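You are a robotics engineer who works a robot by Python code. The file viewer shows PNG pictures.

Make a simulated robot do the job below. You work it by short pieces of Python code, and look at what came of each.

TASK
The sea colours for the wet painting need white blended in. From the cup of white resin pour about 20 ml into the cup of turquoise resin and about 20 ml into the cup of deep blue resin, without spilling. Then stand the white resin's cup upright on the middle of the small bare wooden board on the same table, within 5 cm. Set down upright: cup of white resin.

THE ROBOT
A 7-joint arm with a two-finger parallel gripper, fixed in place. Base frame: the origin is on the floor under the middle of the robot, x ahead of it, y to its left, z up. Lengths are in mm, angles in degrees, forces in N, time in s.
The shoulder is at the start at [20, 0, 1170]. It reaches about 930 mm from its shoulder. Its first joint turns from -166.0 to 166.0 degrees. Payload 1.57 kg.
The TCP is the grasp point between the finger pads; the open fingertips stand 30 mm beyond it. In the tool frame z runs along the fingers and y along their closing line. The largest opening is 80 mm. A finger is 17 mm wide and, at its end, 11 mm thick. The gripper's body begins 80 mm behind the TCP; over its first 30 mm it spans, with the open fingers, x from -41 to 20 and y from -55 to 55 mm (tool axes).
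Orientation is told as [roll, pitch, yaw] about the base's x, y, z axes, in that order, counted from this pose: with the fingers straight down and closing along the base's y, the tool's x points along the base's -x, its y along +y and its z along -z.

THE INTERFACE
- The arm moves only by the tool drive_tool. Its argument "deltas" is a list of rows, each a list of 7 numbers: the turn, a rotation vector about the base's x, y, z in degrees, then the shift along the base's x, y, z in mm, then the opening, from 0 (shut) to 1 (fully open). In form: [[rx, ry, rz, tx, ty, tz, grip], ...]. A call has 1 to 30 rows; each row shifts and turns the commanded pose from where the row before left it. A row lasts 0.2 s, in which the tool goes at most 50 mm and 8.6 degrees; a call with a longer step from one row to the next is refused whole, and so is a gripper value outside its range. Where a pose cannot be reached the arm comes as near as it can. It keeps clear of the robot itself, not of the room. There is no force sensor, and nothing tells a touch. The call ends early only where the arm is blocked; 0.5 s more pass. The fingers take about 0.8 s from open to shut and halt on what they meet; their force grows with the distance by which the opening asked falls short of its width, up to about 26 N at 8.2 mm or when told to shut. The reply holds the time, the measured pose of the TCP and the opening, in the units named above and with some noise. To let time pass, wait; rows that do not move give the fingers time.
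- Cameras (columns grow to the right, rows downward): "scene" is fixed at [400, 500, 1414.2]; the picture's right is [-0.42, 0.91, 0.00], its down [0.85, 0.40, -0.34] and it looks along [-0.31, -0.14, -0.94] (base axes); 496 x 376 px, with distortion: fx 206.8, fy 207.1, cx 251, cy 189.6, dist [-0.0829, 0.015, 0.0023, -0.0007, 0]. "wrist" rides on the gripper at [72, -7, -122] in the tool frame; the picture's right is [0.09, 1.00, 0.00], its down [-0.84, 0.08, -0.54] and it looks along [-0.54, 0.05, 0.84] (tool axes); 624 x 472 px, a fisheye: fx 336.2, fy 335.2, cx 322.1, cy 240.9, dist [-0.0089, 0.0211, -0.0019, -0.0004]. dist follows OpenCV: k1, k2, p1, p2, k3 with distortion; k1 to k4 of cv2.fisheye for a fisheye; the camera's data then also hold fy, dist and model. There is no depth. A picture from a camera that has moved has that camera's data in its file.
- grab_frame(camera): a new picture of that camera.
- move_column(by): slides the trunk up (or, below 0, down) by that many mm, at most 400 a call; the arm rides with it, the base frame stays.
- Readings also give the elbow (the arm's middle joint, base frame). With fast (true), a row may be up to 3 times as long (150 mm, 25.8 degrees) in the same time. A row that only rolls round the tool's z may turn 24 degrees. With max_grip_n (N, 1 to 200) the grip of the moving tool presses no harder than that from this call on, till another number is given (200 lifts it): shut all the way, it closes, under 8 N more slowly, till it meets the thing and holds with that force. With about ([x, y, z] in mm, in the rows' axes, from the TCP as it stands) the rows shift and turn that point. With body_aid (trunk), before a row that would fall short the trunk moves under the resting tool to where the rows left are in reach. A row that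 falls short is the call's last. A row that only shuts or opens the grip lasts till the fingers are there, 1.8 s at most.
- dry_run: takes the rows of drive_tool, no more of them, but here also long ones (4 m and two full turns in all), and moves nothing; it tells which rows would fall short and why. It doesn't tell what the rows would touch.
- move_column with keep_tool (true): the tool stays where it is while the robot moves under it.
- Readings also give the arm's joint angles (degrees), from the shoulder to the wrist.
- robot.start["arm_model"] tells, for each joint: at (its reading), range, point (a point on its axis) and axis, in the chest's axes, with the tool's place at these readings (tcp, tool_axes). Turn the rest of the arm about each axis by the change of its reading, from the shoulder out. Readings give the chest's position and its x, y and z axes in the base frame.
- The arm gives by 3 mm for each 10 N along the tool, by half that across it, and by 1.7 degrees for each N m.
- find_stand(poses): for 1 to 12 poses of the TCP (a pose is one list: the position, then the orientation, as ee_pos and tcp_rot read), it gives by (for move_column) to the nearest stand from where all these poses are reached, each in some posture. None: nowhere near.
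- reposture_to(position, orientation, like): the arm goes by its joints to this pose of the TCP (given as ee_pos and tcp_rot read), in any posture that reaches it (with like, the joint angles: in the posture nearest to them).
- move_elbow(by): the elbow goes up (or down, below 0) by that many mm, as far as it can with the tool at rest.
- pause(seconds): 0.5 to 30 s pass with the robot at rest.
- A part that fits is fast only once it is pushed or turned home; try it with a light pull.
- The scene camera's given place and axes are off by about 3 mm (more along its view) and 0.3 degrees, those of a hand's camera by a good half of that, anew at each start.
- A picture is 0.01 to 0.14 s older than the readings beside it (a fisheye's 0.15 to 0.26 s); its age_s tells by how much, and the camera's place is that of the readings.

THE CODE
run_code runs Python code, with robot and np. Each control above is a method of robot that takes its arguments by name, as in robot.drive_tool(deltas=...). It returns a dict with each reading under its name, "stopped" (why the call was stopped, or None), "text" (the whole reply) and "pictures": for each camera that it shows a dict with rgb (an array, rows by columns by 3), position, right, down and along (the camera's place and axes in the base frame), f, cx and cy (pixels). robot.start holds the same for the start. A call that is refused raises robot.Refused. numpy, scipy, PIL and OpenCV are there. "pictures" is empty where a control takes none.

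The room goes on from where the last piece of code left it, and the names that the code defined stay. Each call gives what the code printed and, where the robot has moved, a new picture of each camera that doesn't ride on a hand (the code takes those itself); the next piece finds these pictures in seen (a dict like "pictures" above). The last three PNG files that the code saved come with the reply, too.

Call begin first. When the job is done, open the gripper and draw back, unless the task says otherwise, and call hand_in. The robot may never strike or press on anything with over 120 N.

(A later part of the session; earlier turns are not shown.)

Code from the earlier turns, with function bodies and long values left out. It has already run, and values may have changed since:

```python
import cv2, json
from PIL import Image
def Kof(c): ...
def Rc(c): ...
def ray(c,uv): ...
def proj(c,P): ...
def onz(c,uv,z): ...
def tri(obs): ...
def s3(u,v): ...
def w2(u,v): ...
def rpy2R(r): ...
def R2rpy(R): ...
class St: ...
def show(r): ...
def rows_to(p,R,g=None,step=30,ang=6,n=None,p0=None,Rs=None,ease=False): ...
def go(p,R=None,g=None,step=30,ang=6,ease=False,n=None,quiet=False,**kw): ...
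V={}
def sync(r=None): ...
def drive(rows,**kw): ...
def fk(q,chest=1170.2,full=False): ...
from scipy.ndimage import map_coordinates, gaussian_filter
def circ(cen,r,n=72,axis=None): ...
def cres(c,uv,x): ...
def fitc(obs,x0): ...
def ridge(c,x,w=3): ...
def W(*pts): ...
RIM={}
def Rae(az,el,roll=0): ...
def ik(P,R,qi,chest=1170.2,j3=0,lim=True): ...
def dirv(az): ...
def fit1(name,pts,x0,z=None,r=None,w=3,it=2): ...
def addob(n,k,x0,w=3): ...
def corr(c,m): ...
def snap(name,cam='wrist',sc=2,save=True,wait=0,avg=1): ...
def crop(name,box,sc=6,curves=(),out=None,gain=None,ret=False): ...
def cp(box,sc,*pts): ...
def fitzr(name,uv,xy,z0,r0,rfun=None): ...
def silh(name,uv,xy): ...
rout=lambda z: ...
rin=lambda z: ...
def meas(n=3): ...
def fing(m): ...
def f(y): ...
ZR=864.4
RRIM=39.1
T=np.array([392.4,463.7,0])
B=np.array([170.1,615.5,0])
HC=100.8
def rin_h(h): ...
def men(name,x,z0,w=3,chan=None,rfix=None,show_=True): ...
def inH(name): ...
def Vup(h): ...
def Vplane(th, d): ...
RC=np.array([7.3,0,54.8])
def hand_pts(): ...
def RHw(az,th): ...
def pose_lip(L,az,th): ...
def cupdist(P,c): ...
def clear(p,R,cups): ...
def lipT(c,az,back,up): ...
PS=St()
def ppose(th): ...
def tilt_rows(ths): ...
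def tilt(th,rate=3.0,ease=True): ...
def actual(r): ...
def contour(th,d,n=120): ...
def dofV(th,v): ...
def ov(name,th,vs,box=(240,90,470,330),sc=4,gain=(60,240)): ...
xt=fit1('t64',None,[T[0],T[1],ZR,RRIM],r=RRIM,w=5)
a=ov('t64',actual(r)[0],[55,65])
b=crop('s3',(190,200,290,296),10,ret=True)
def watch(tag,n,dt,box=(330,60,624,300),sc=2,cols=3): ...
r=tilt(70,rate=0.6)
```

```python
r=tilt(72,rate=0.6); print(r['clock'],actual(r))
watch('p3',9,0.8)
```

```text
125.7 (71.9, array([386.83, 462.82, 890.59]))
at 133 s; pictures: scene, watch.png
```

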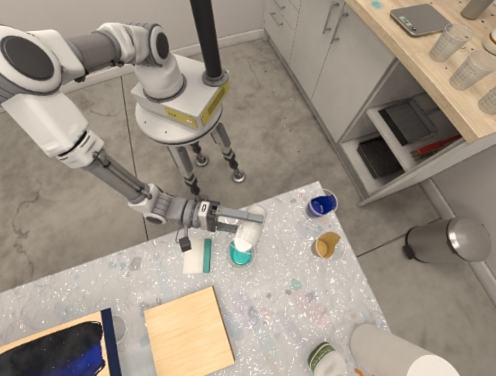

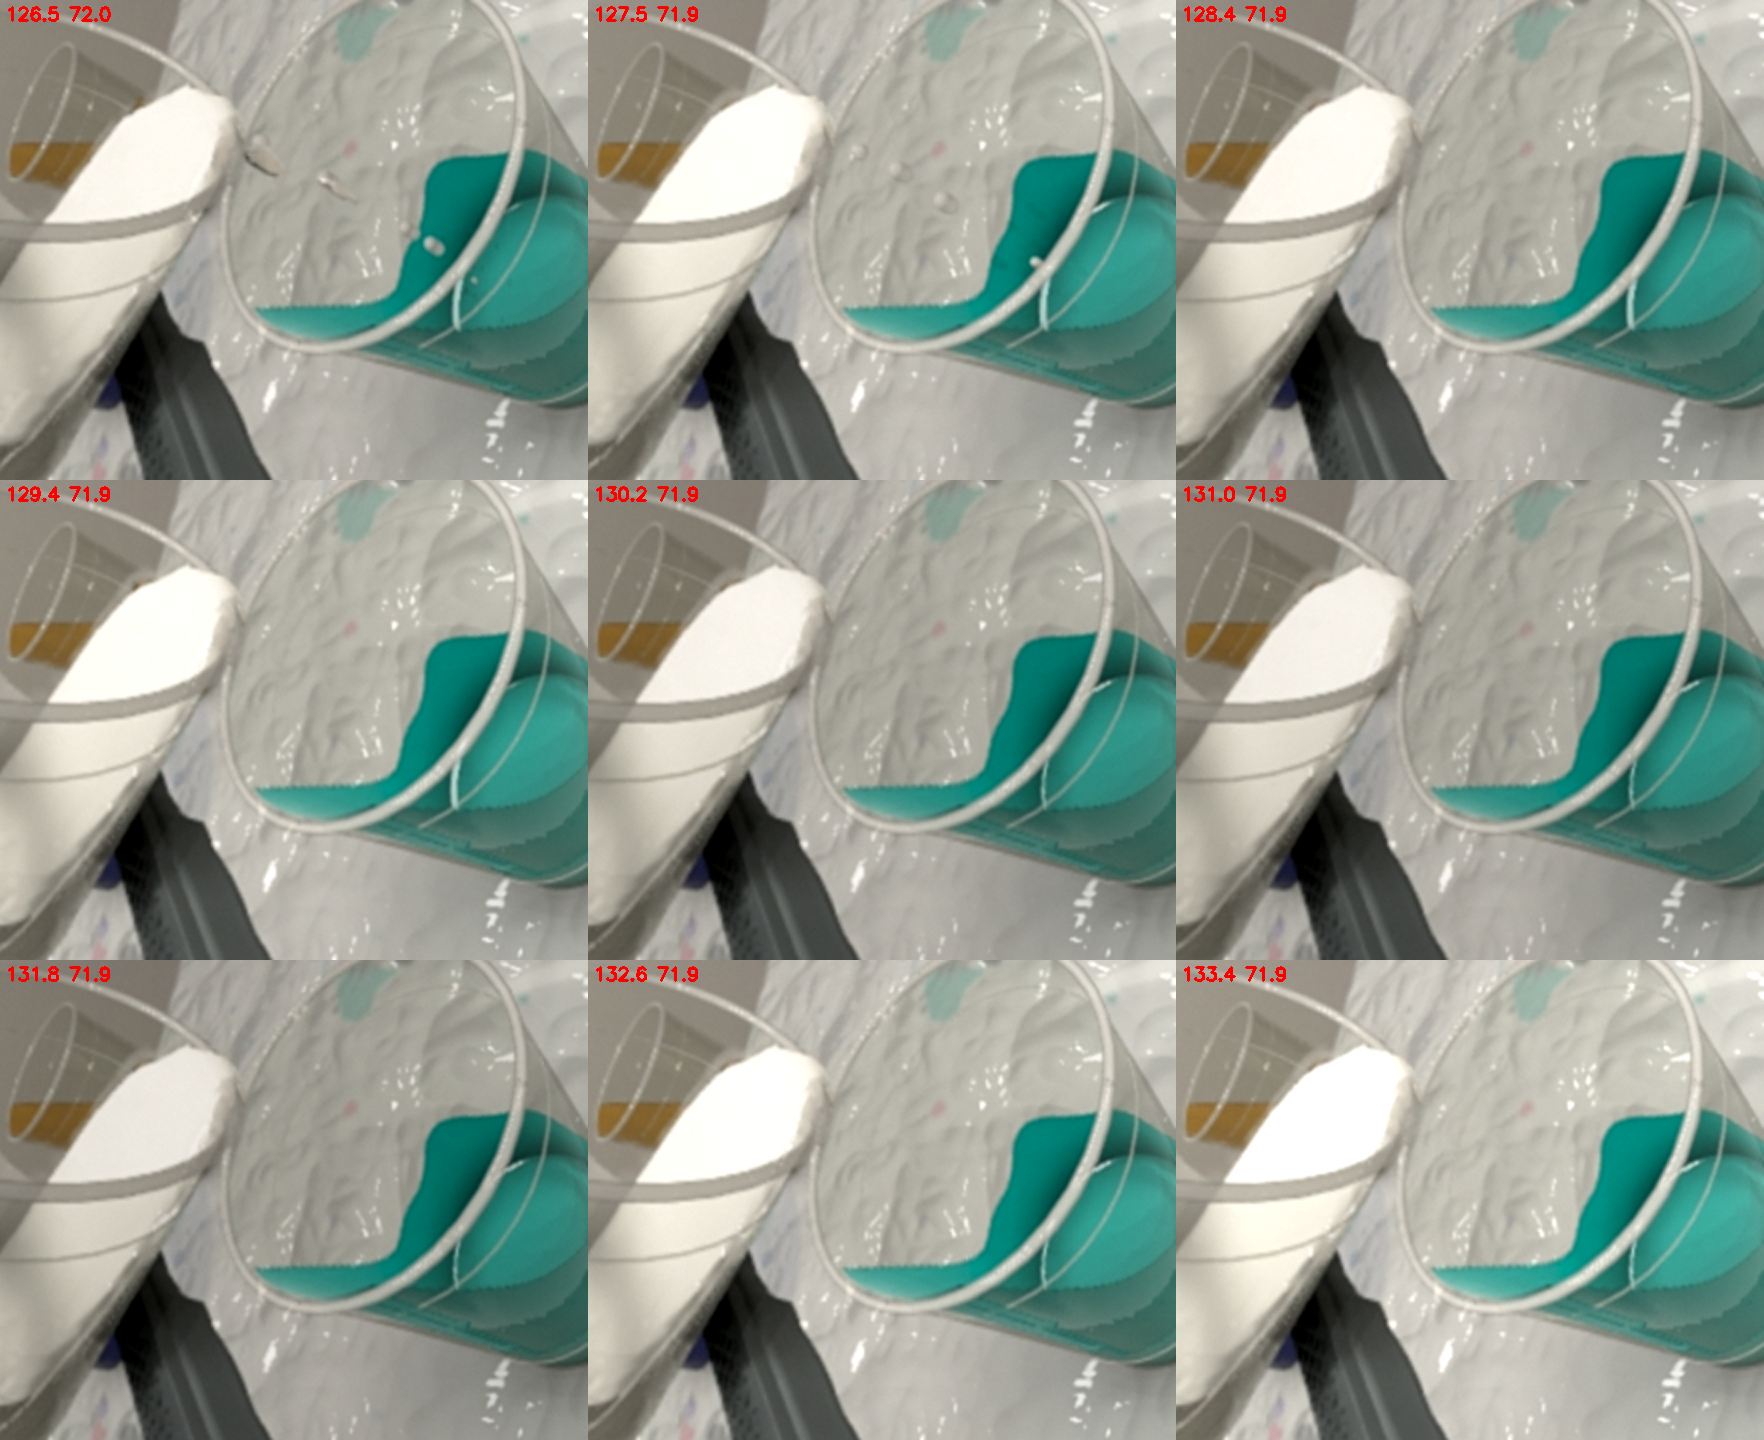

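```python
snap('p3e',save=False,avg=4)
def lvl_img(name,c,hs,box=(520,130,624,260),sc=8,gain=(30,200)):
    x,_,e=fit1(name,None,[c[0],c[1],ZR,RRIM],r=RRIM,w=5); RIM[name]=x; print(name,x,e)
    cols=[(255,0,0),(255,255,0),(0,0,255),(255,0,255)]
    return crop(name,box,sc,[(circ([x[0],x[1],x[2]-HC+h],rin_h(h)-1.0,60),c_) for h,c_ in zip(hs,cols)],gain=gain,ret=True)
Image.fromarray(np.hstack([lvl_img('p1_5',T,[19,23,27]),lvl_img('p3e',T,[19,23,27])])).save('lv.png')
```

```text
p1_5 [391.16 464.07 864.47  39.1 ] 0.19311373257702066
p3e [392.11 463.65 863.54  39.1 ] 0.19855420214924496
at 133 s; pictures: lv.png
```

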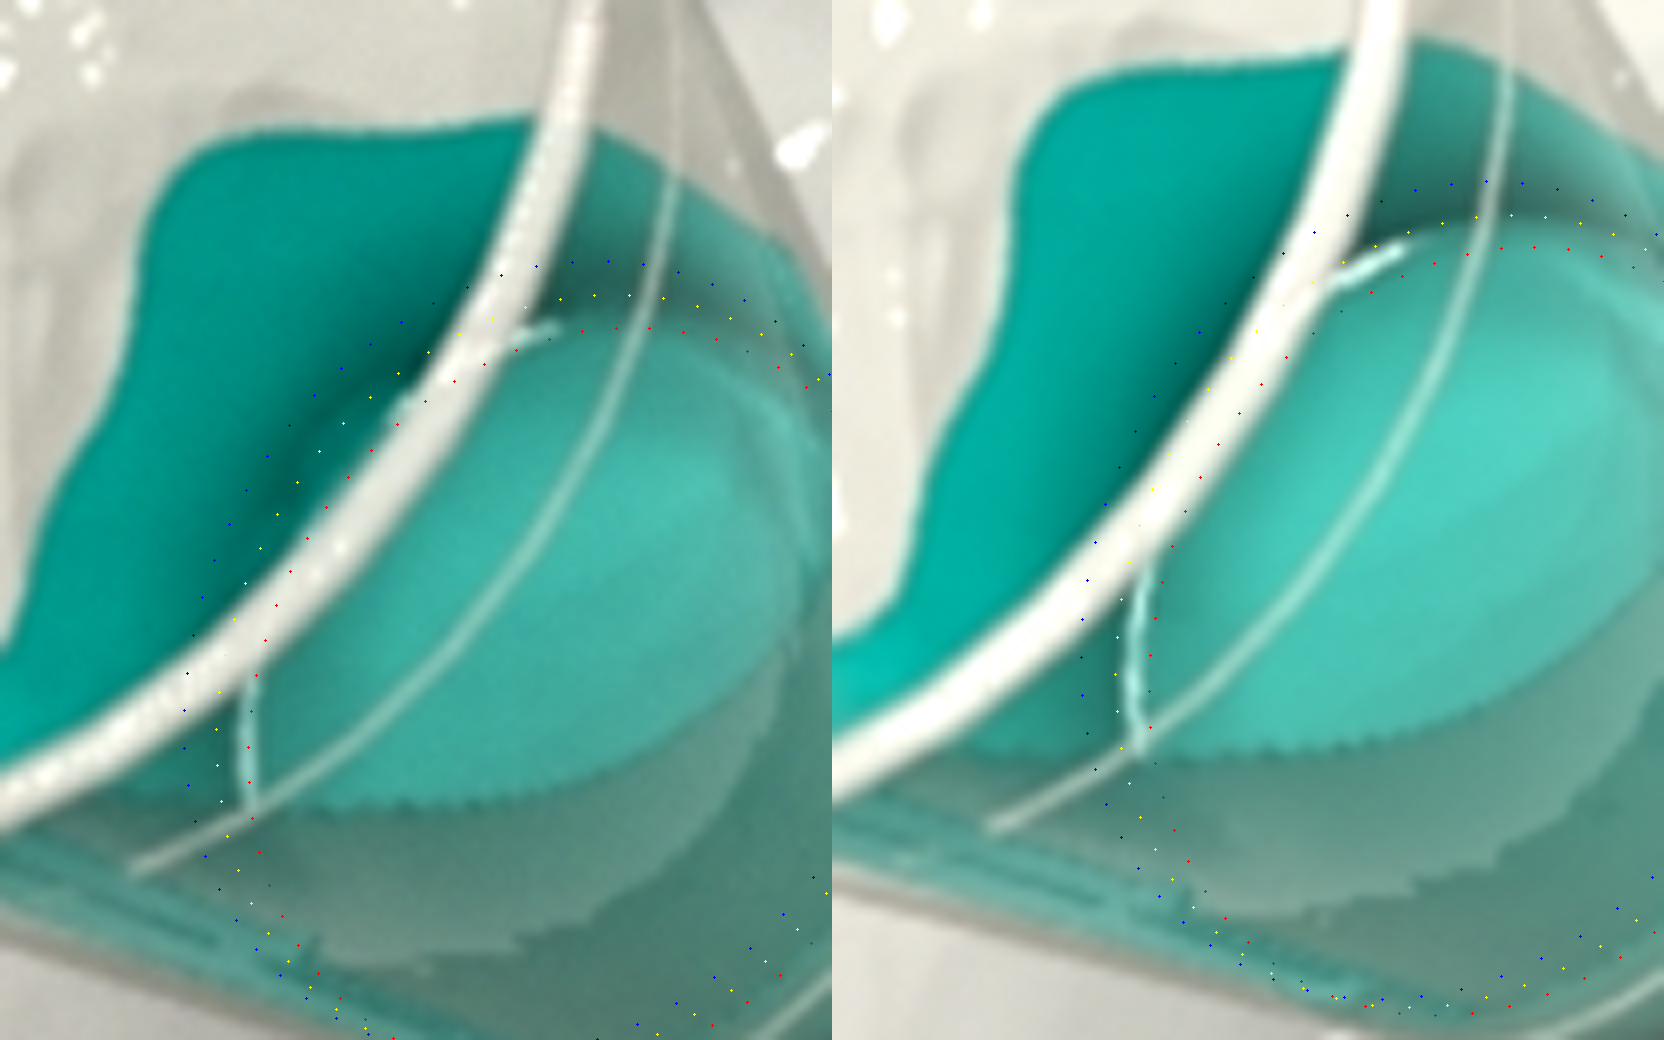

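```python
def unwrap(name,c,a0,a1,h0=8,h1=48,x=None,inset=1.0,res=10,na=300):
    if x is None: x=fit1(name,None,[c[0],c[1],ZR,RRIM],r=RRIM,w=5)[0]
    A,Hh=np.meshgrid(np.radians(np.linspace(a0,a1,na)),np.linspace(h1,h0,int((h1-h0)*res)+1))
    r=rin_h(Hh)-inset; P=np.stack([x[0]+r*np.cos(A),x[1]+r*np.sin(A),x[2]-HC+Hh],-1)
    uv=proj(V[name],P.reshape(-1,3)).reshape(*A.shape,2).astype(np.float32)
    return cv2.remap(V[name]['rgb'],uv[...,0],uv[...,1],cv2.INTER_CUBIC)
def gauge(names,c,a0=200,a1=30,h0=8,h1=48,gain=1.3,out='lv.png',res=16):
    ims=[]
    for n in names:
        im=np.clip(unwrap(n,c,a0,a1,h0,h1,res=res)*float(gain),0,255).astype(np.uint8).copy()
        for h in range(h0,h1+1,2):
            y=int((h1-h)*res)
            for x in range(0,300,12): im[min(y,im.shape[0]-1),x:x+2]=(255,0,0)
            cv2.putText(im,str(h),(0,y+4),0,0.4,(255,255,0),1)
        cv2.putText(im,n,(120,16),0,0.6,(255,0,255),2); ims.append(im)
    Image.fromarray(np.hstack(ims)).save(out)
r=tilt(73.5,rate=0.6); print(r['clock'],actual(r))
watch('p4',6,0.8)
robot.pause(seconds=3); snap('p4e',save=False,avg=4)
gauge(['refT0','t45','t64','p1_5','p3e','p4e'],T)
```

```text
134.6 (73.48, array([386.86, 464.38, 891.17]))
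at 143 s; pictures: scene, watch.png, lv.png
```

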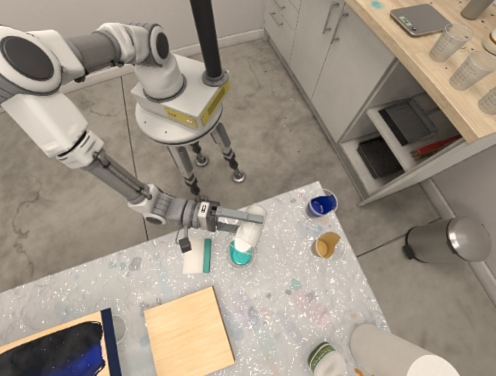

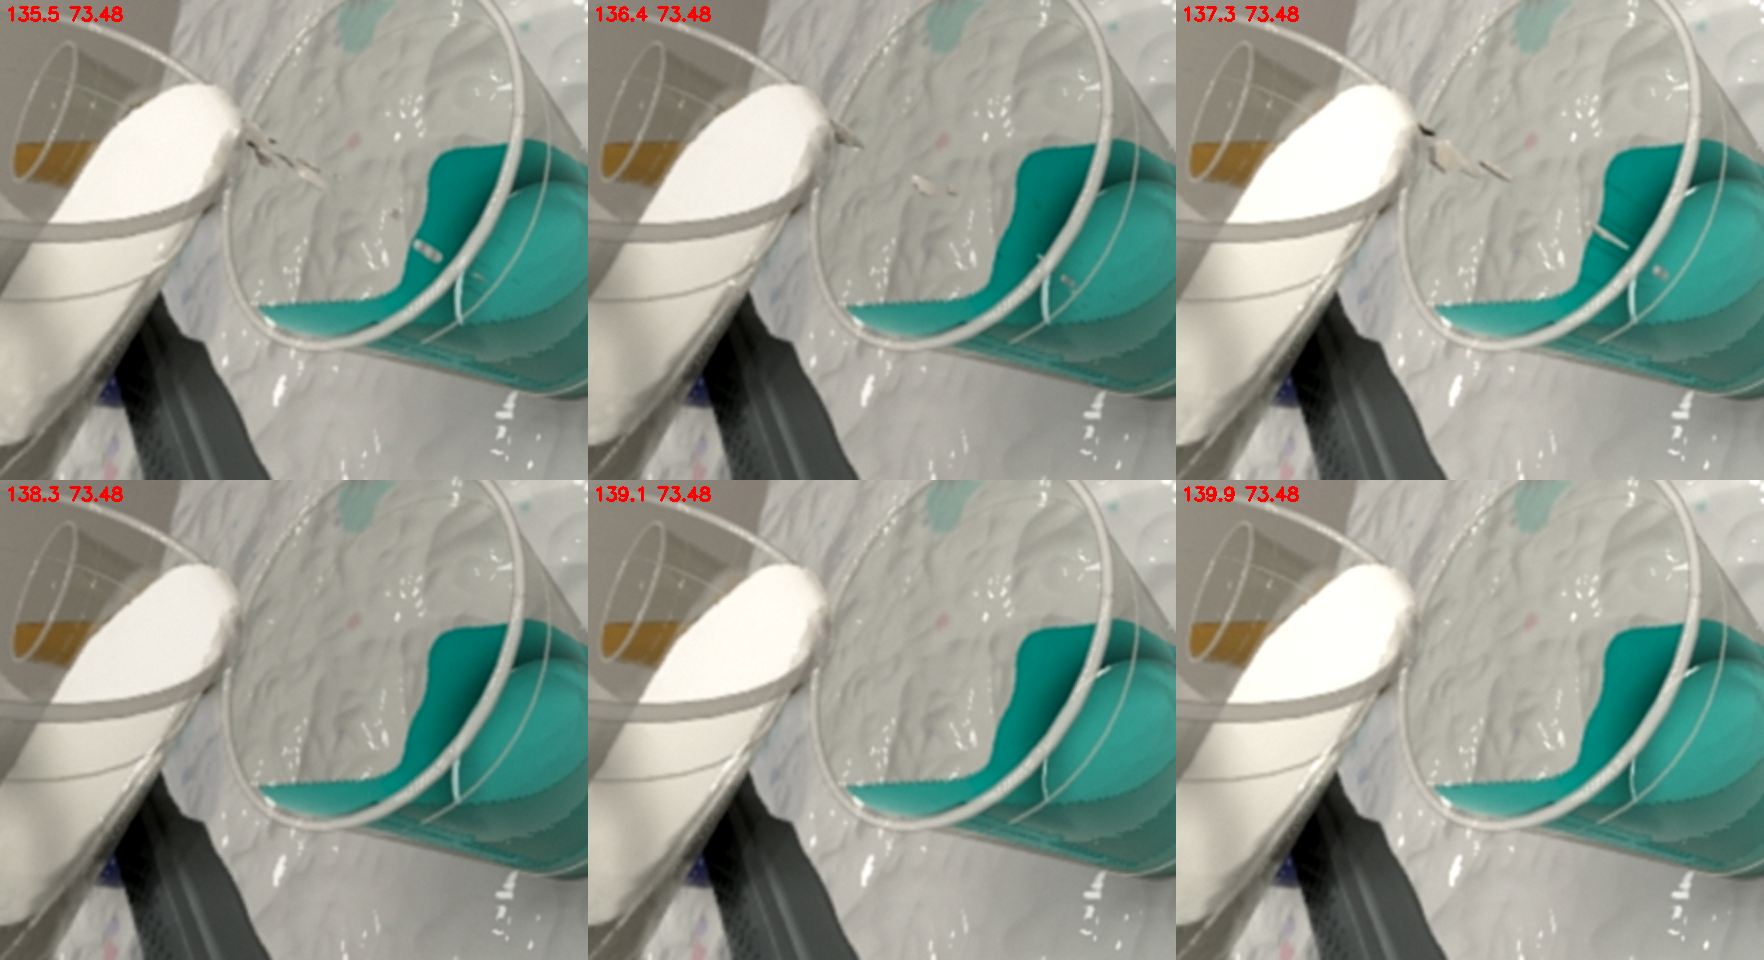

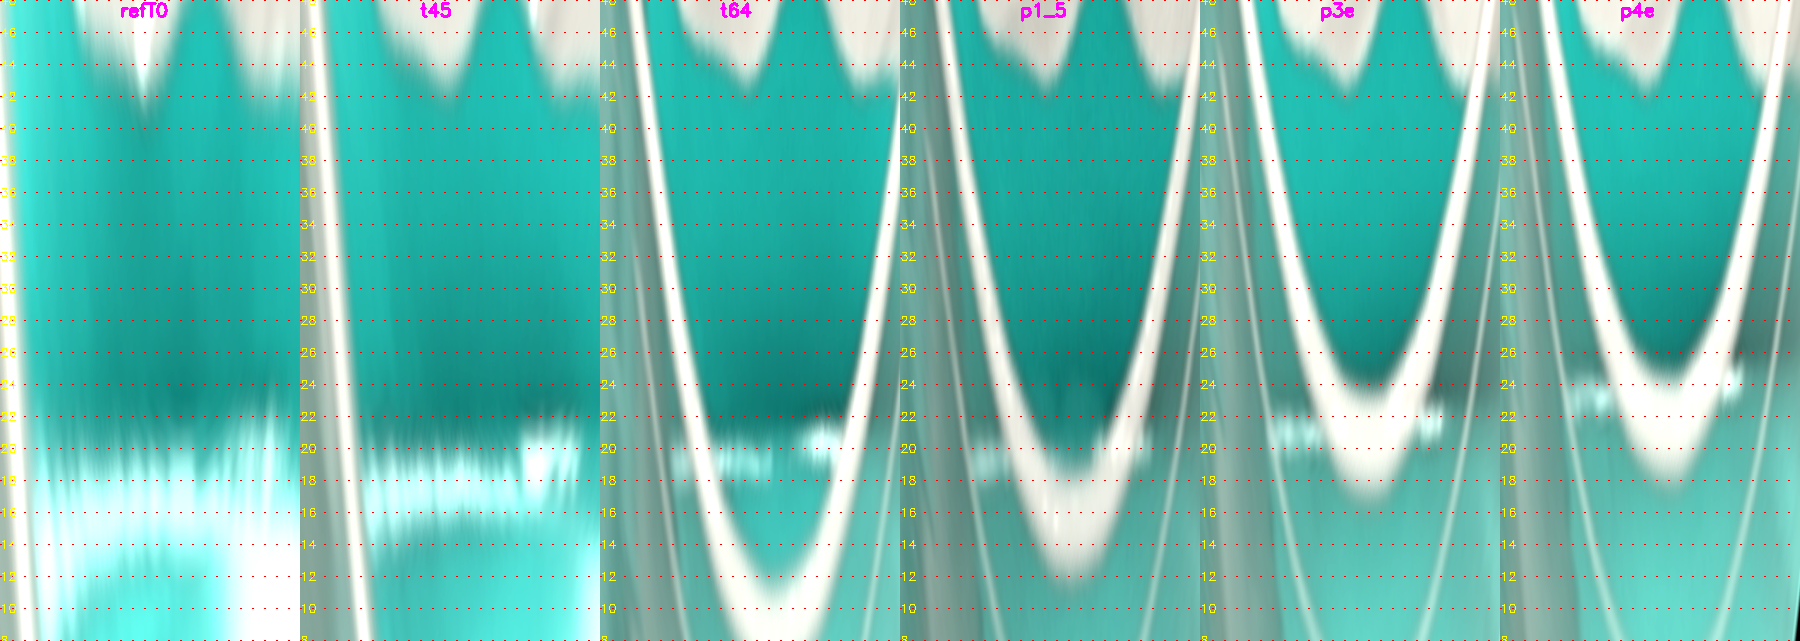

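```python
r=tilt(75.5,rate=0.6); print(r['clock'],actual(r))
watch('p5',6,0.8)
robot.pause(seconds=3); snap('p5e',save=False,avg=4)
gauge(['t64','p1_5','p3e','p4e','p5e'],T)
```

```text
144.1 (75.25, array([385.6 , 462.37, 889.4 ]))
at 152 s; pictures: scene, watch.png, lv.png
```

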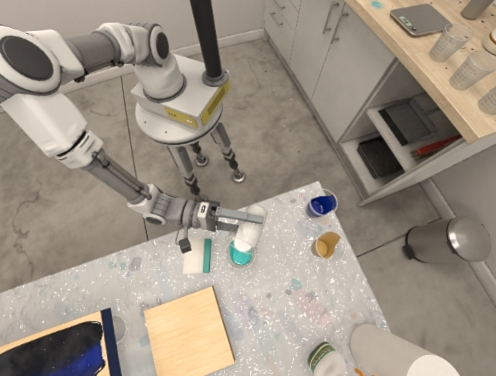

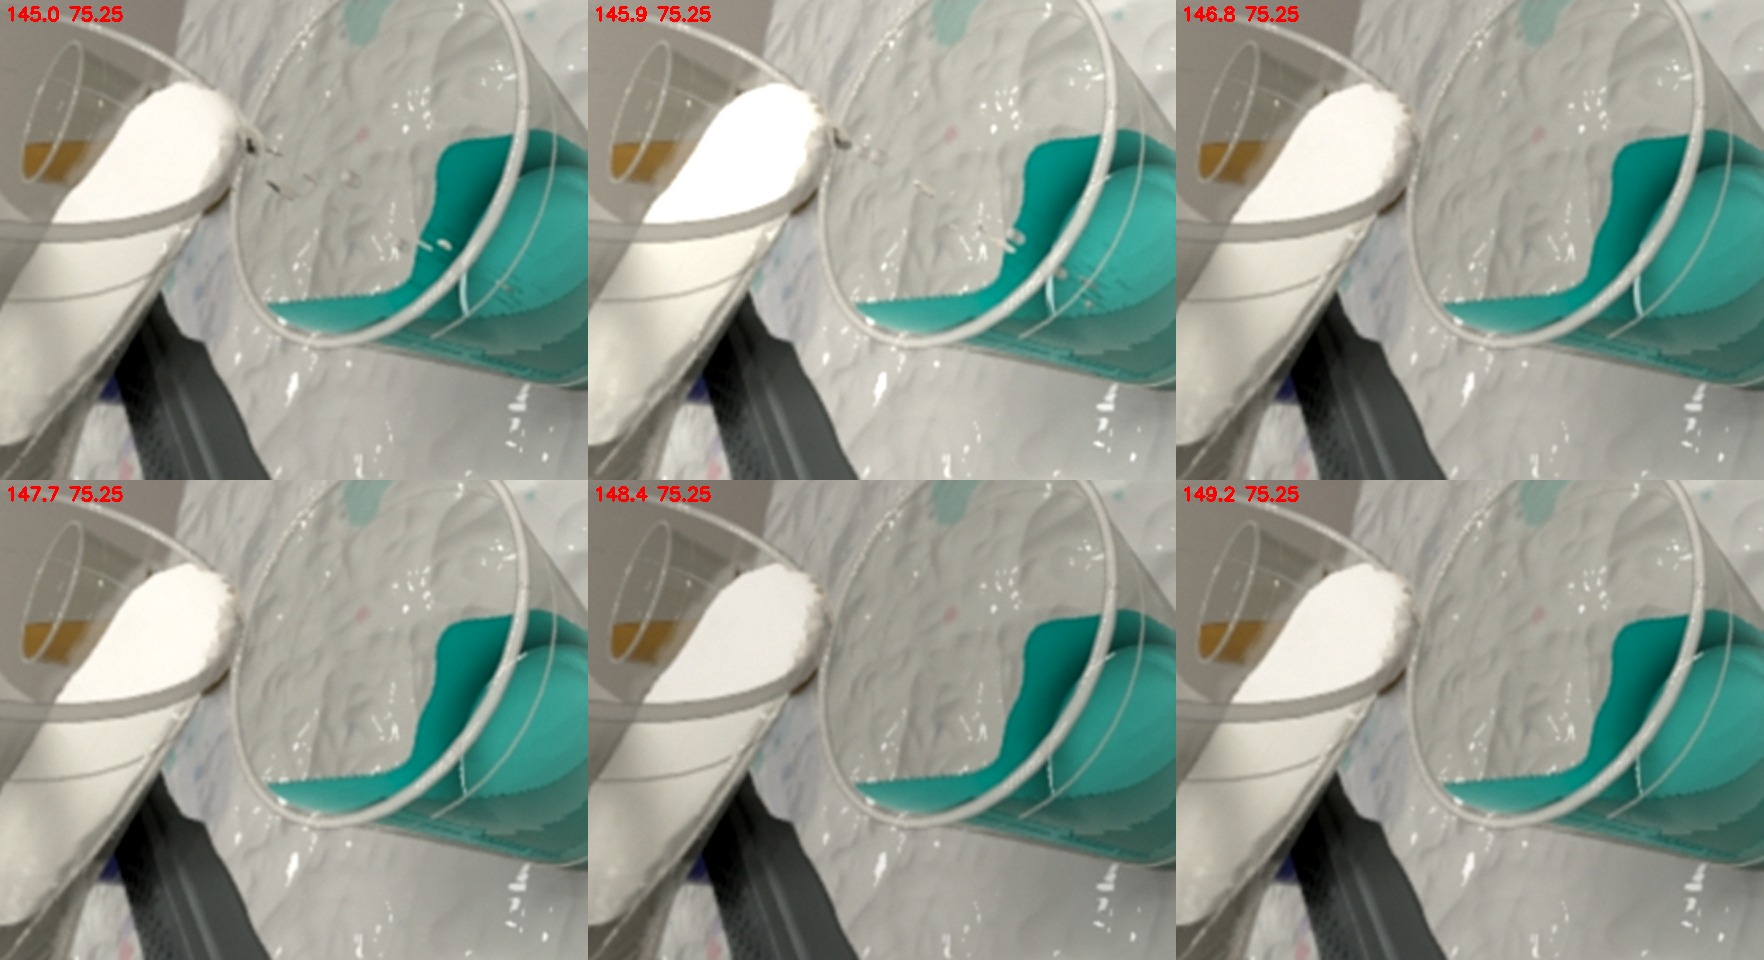

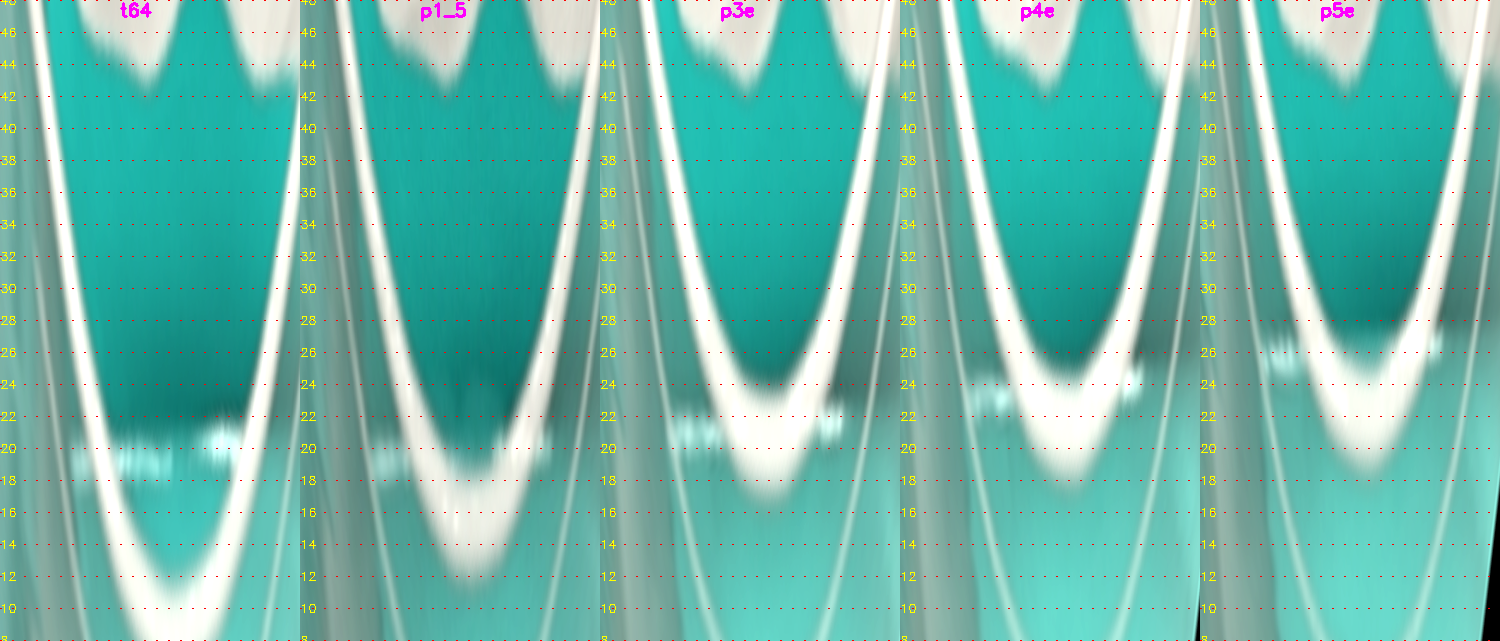

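```python
r=tilt(76.8,rate=0.5); print(r['clock'],actual(r))
watch('p6',6,0.8)
r=robot.pause(seconds=3); snap('p6e',save=False,avg=4); print(actual(r))
gauge(['t64','p1_5','p4e','p5e','p6e'],T)
```

```text
153.5 (76.79, array([386.95, 461.64, 888.44]))
(76.67, array([386.8 , 461.89, 888.77]))
at 162 s; pictures: scene, watch.png, lv.png
```

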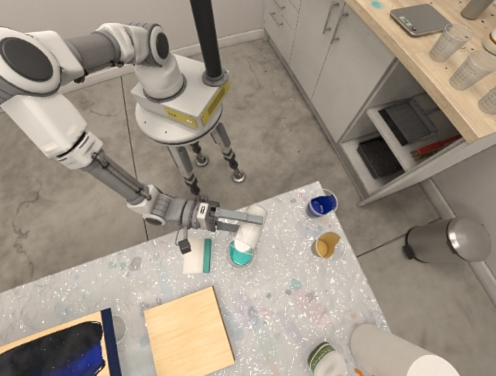

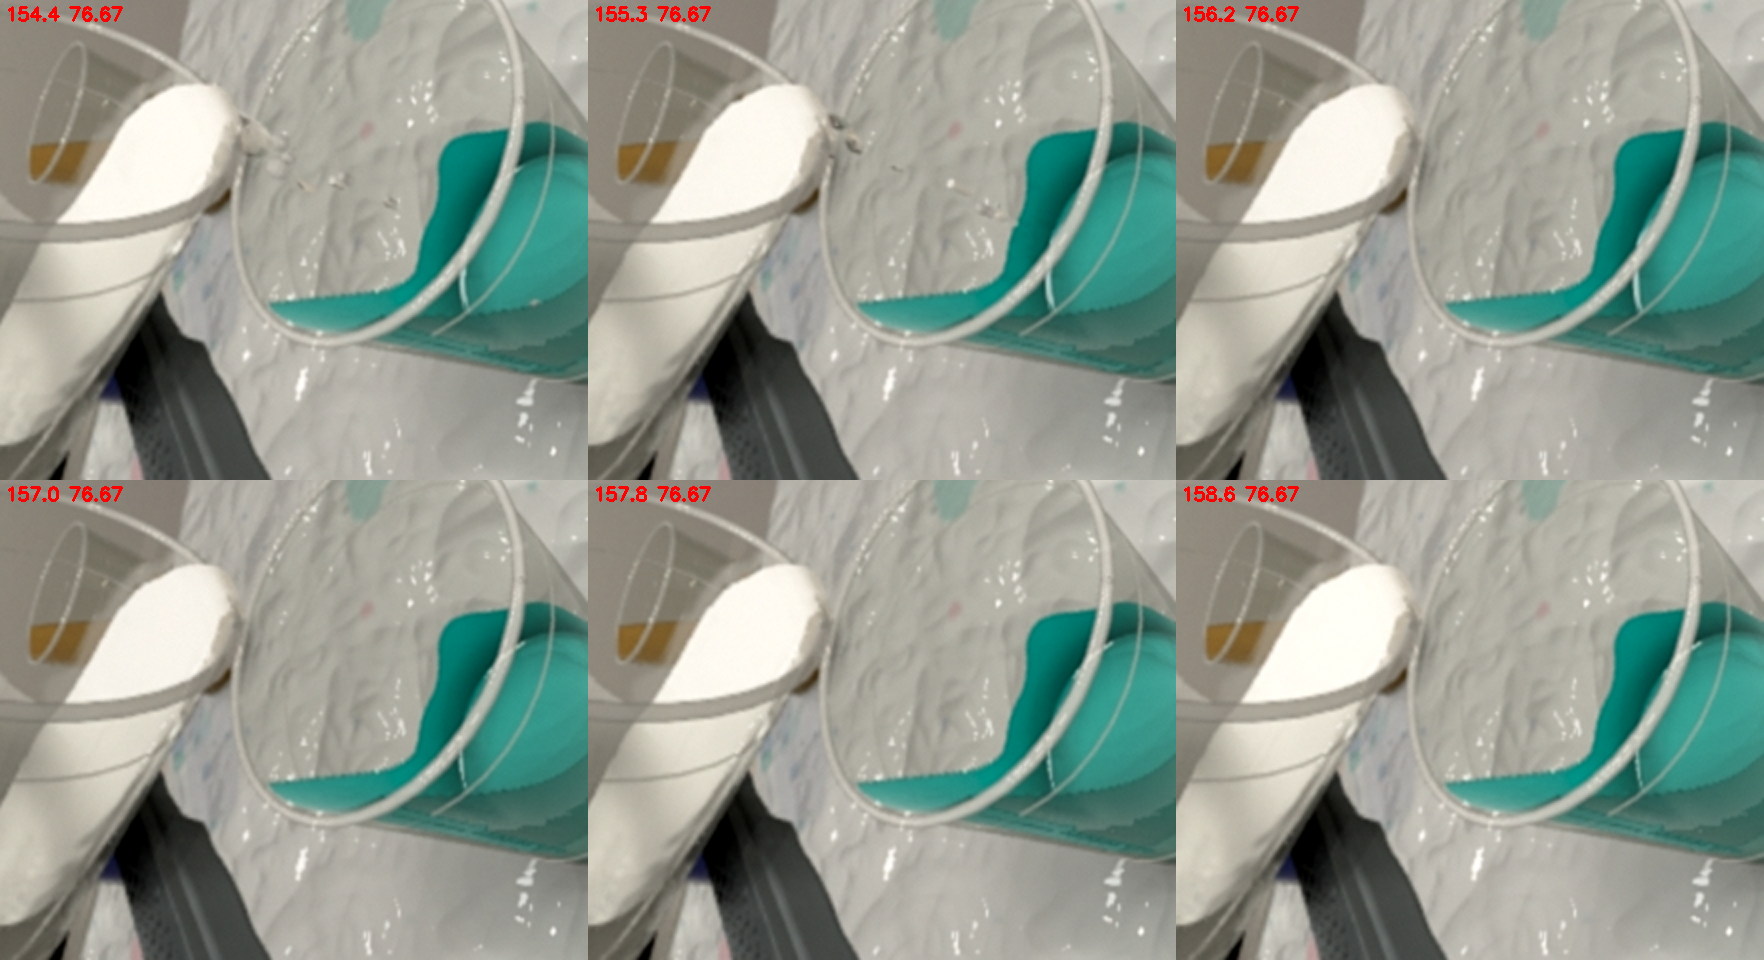

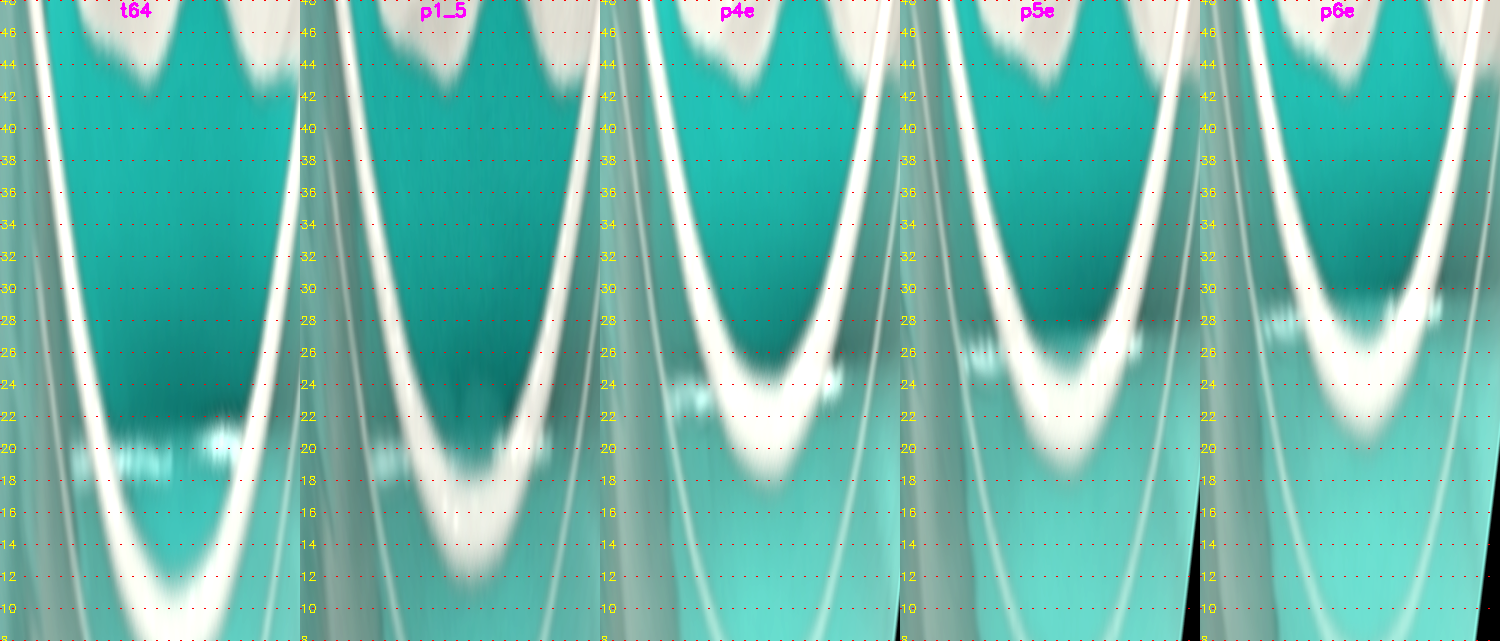

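```python
r=tilt(64,rate=1.5); snap('u64',wait=3,avg=4,save=False)
r=tilt(45,rate=2); snap('u45',wait=3,avg=4); th45=actual(r)[0]
r=tilt(0,rate=3); snap('u0',wait=4,avg=4,save=False)
gauge(['t64','u64','t45','u45'],T,out='g.png')
a=crop(inH('t0'),(240,180,400,330),5,gain=(90,230),ret=True); b=crop(inH('u0'),(240,180,400,330),5,gain=(90,230),ret=True)
Image.fromarray(np.hstack([a,b])).save('lv.png')
```

```text
at 183 s; pictures: scene, u45.png, g.png, lv.png
```

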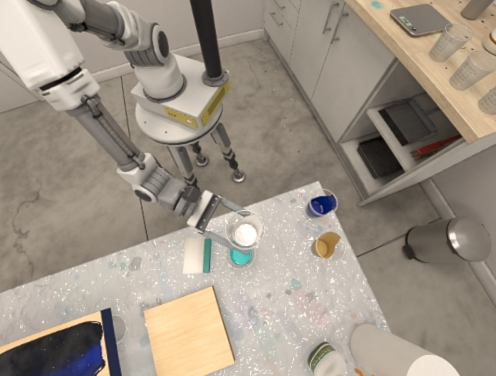

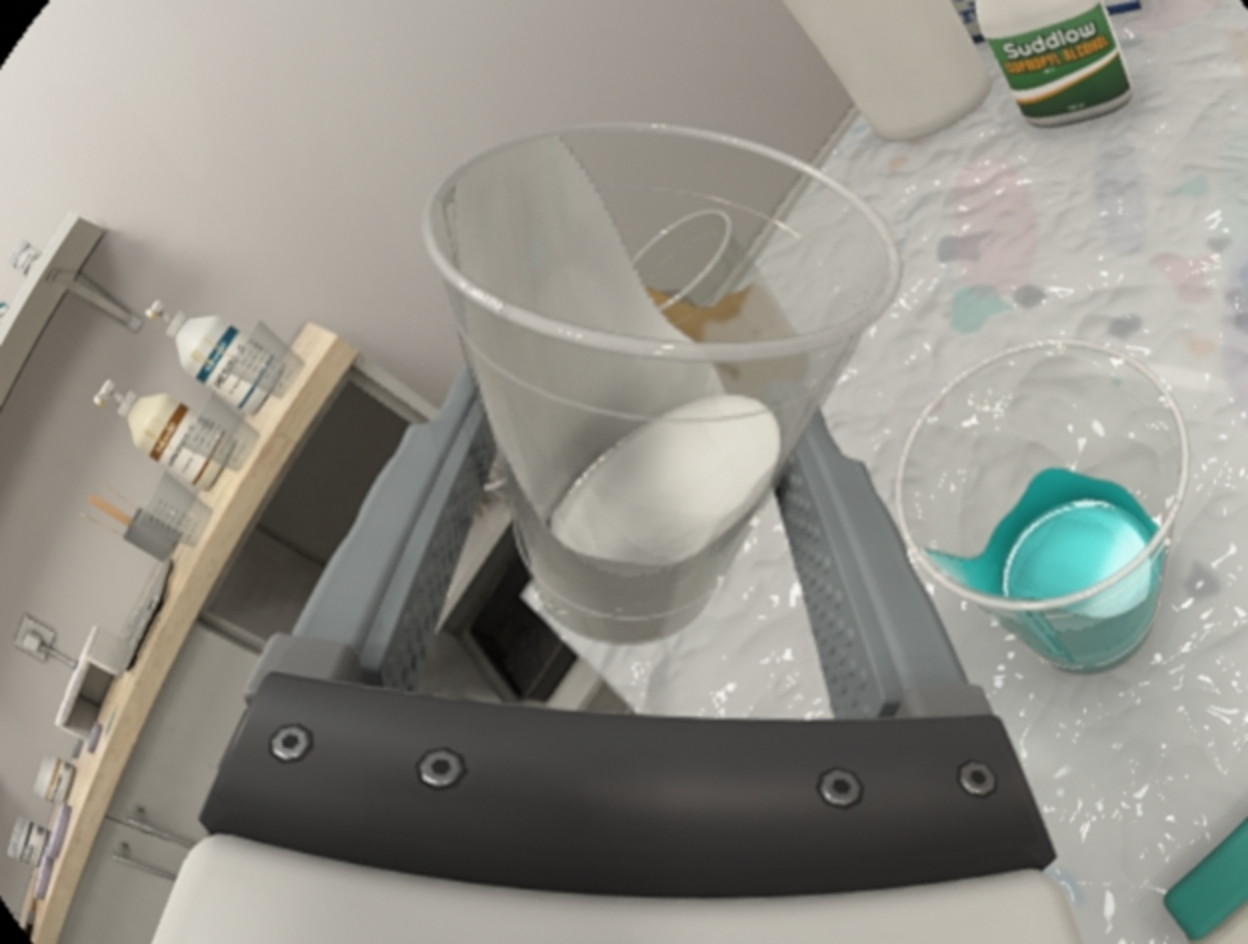

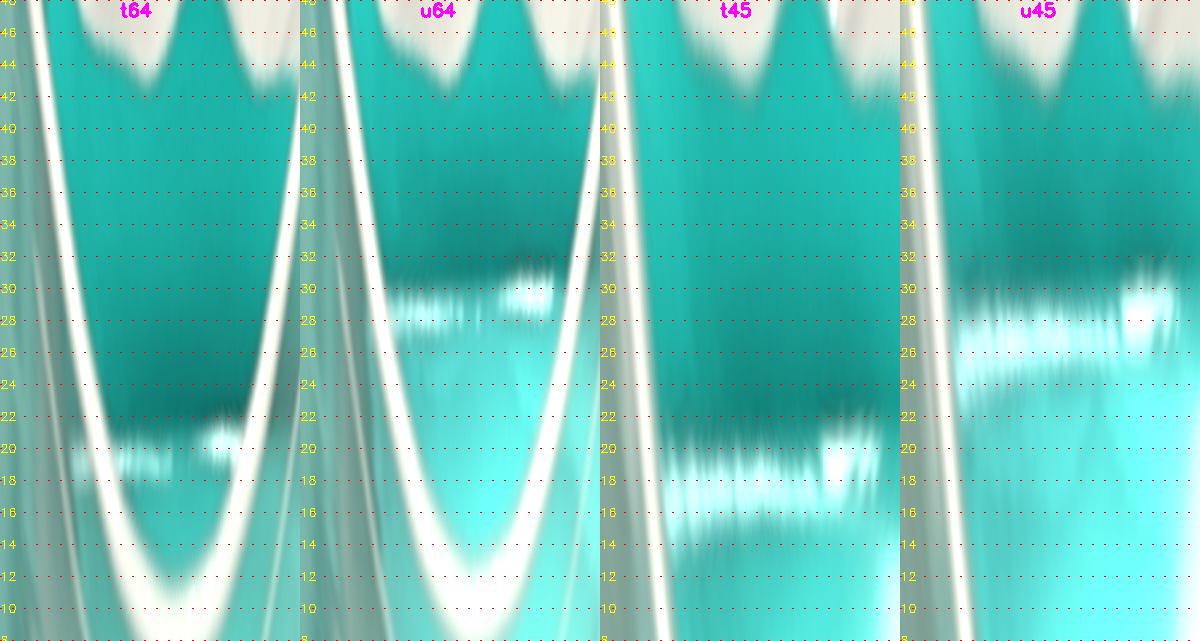

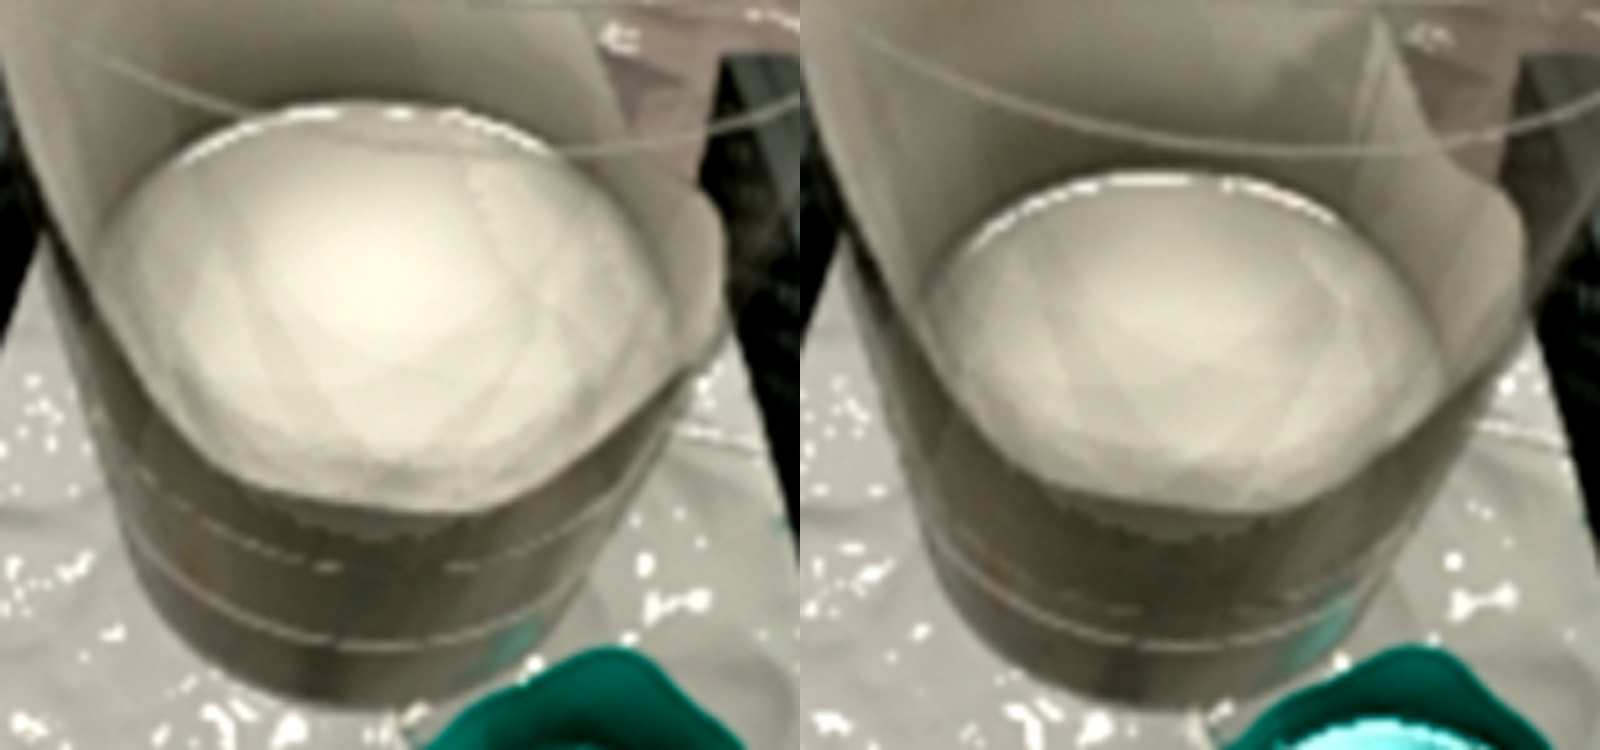

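```python
def wlevel(name):
    im=unwrap(inH(name),None,-30,30,8,40,x=np.r_[RC,RRIM],inset=1.0,res=20,na=120).astype(float).mean((1,2))
    hs=np.linspace(40,8,len(im)); g=gaussian_filter(im,4); m=g-0.5*(np.roll(g,40)+np.roll(g,-40)); m[:40]=0; m[-40:]=0
    return round(float(hs[np.argmax(m)]),2)
for n in('g4','t0','u0'): print(n,wlevel(n))
def dv(h0,h1,inset): 
    a,b=rin_h(h0)-inset,rin_h(h1)-inset; return np.pi*(h1-h0)*(a*a+a*b+b*b)/3000
for ins in(0,0.5,1): print(ins,'white out',dv(wlevel('u0'),wlevel('t0'),ins),'turq in',dv(19.1,28.3,ins))
Image.fromarray(np.hstack([ov('t45',44.9,[65,45]),ov('u45',th45,[45,40])])).save('lv.png')
```

```text
g4 28.9
t0 29.1
u0 19.9
0 white out 23.089725368828134 turq in 22.926642152587625
0.5 white out 22.280089818108245 turq in 22.119896867109034
1 white out 21.484905593594863 turq in 21.327602907836955
at 183 s; pictures: lv.png
```

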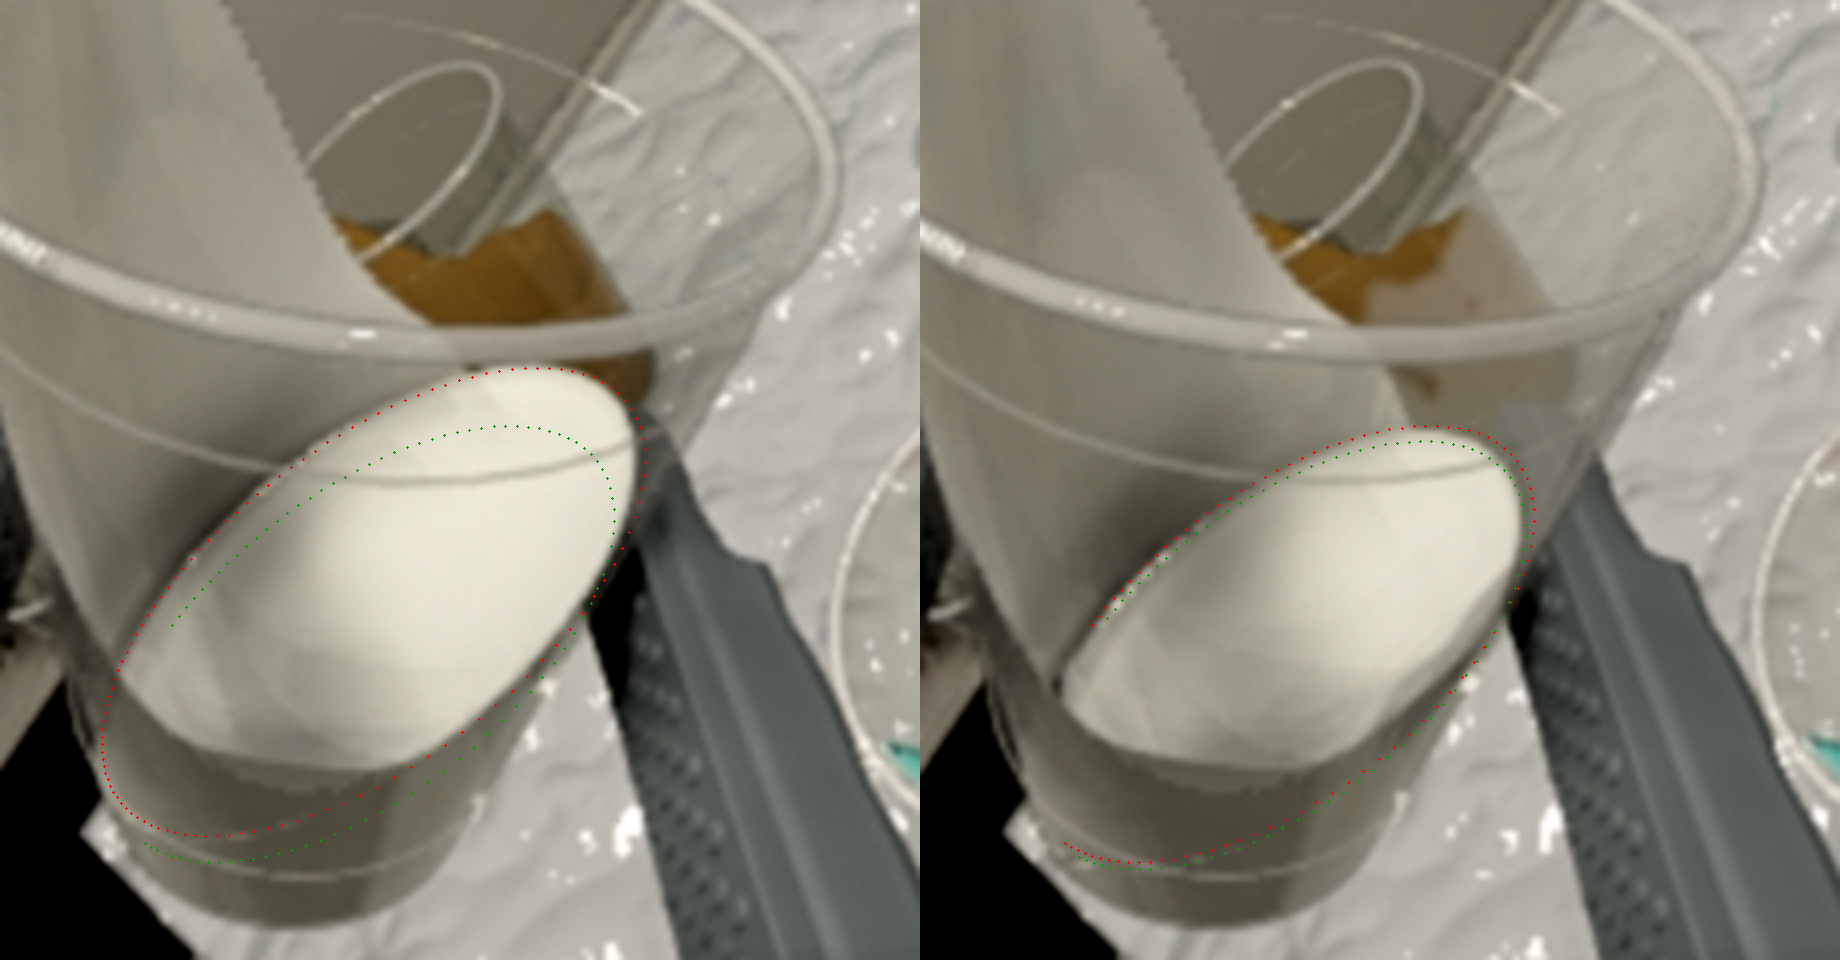

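```python
PS.c=B; PS.az=115; PS.th=0.
p_,R_=ppose(0); go(p_,R_,step=20,ease=True)
snap('v0',wait=1,avg=2,save=False)
r=tilt(45); show(r); print(actual(r))
snap('v45',wait=2,avg=4)
xb=fit1('v45',None,[B[0],B[1],ZR,RRIM],r=RRIM,w=5); print(xb)
print(fit1(inH('v45'),None,[7,0,55,39.1],r=RRIM,w=5))
```

```text
{'clock': 187.1, 'ee_pos': [132.1, 589.8, 948.3], 'tcp_rot': [-0.5, 73.0, -65.7], 'finger_gap': 62.3, 'joint angles': [-41.7, 43.9, 26.2, 112.8, 113.2, 44.5, 16.5], 'elbow': [214.1, 188.9, 1289.4], 'stopped': None}
{'clock': 192.7, 'ee_pos': [107.3, 577.6, 931.5], 'tcp_rot': [-73.3, 42.7, -131.7], 'finger_gap': 62.3, 'joint angles': [-36.6, 51.8, 31.4, 108.9, 96.4, 49.0, 65.2], 'elbow': [252.1, 192.3, 1251.3], 'stopped': None}
(44.74, array([164.4 , 612.04, 943.64]))
(array([168.08, 615.91, 862.93,  39.1 ]), 119, 0.19426107384978938)
(array([ 7.51,  0.31, 54.73, 39.1 ]), 92, 0.4229956442345366)
at 195 s; pictures: scene, v45.png
```

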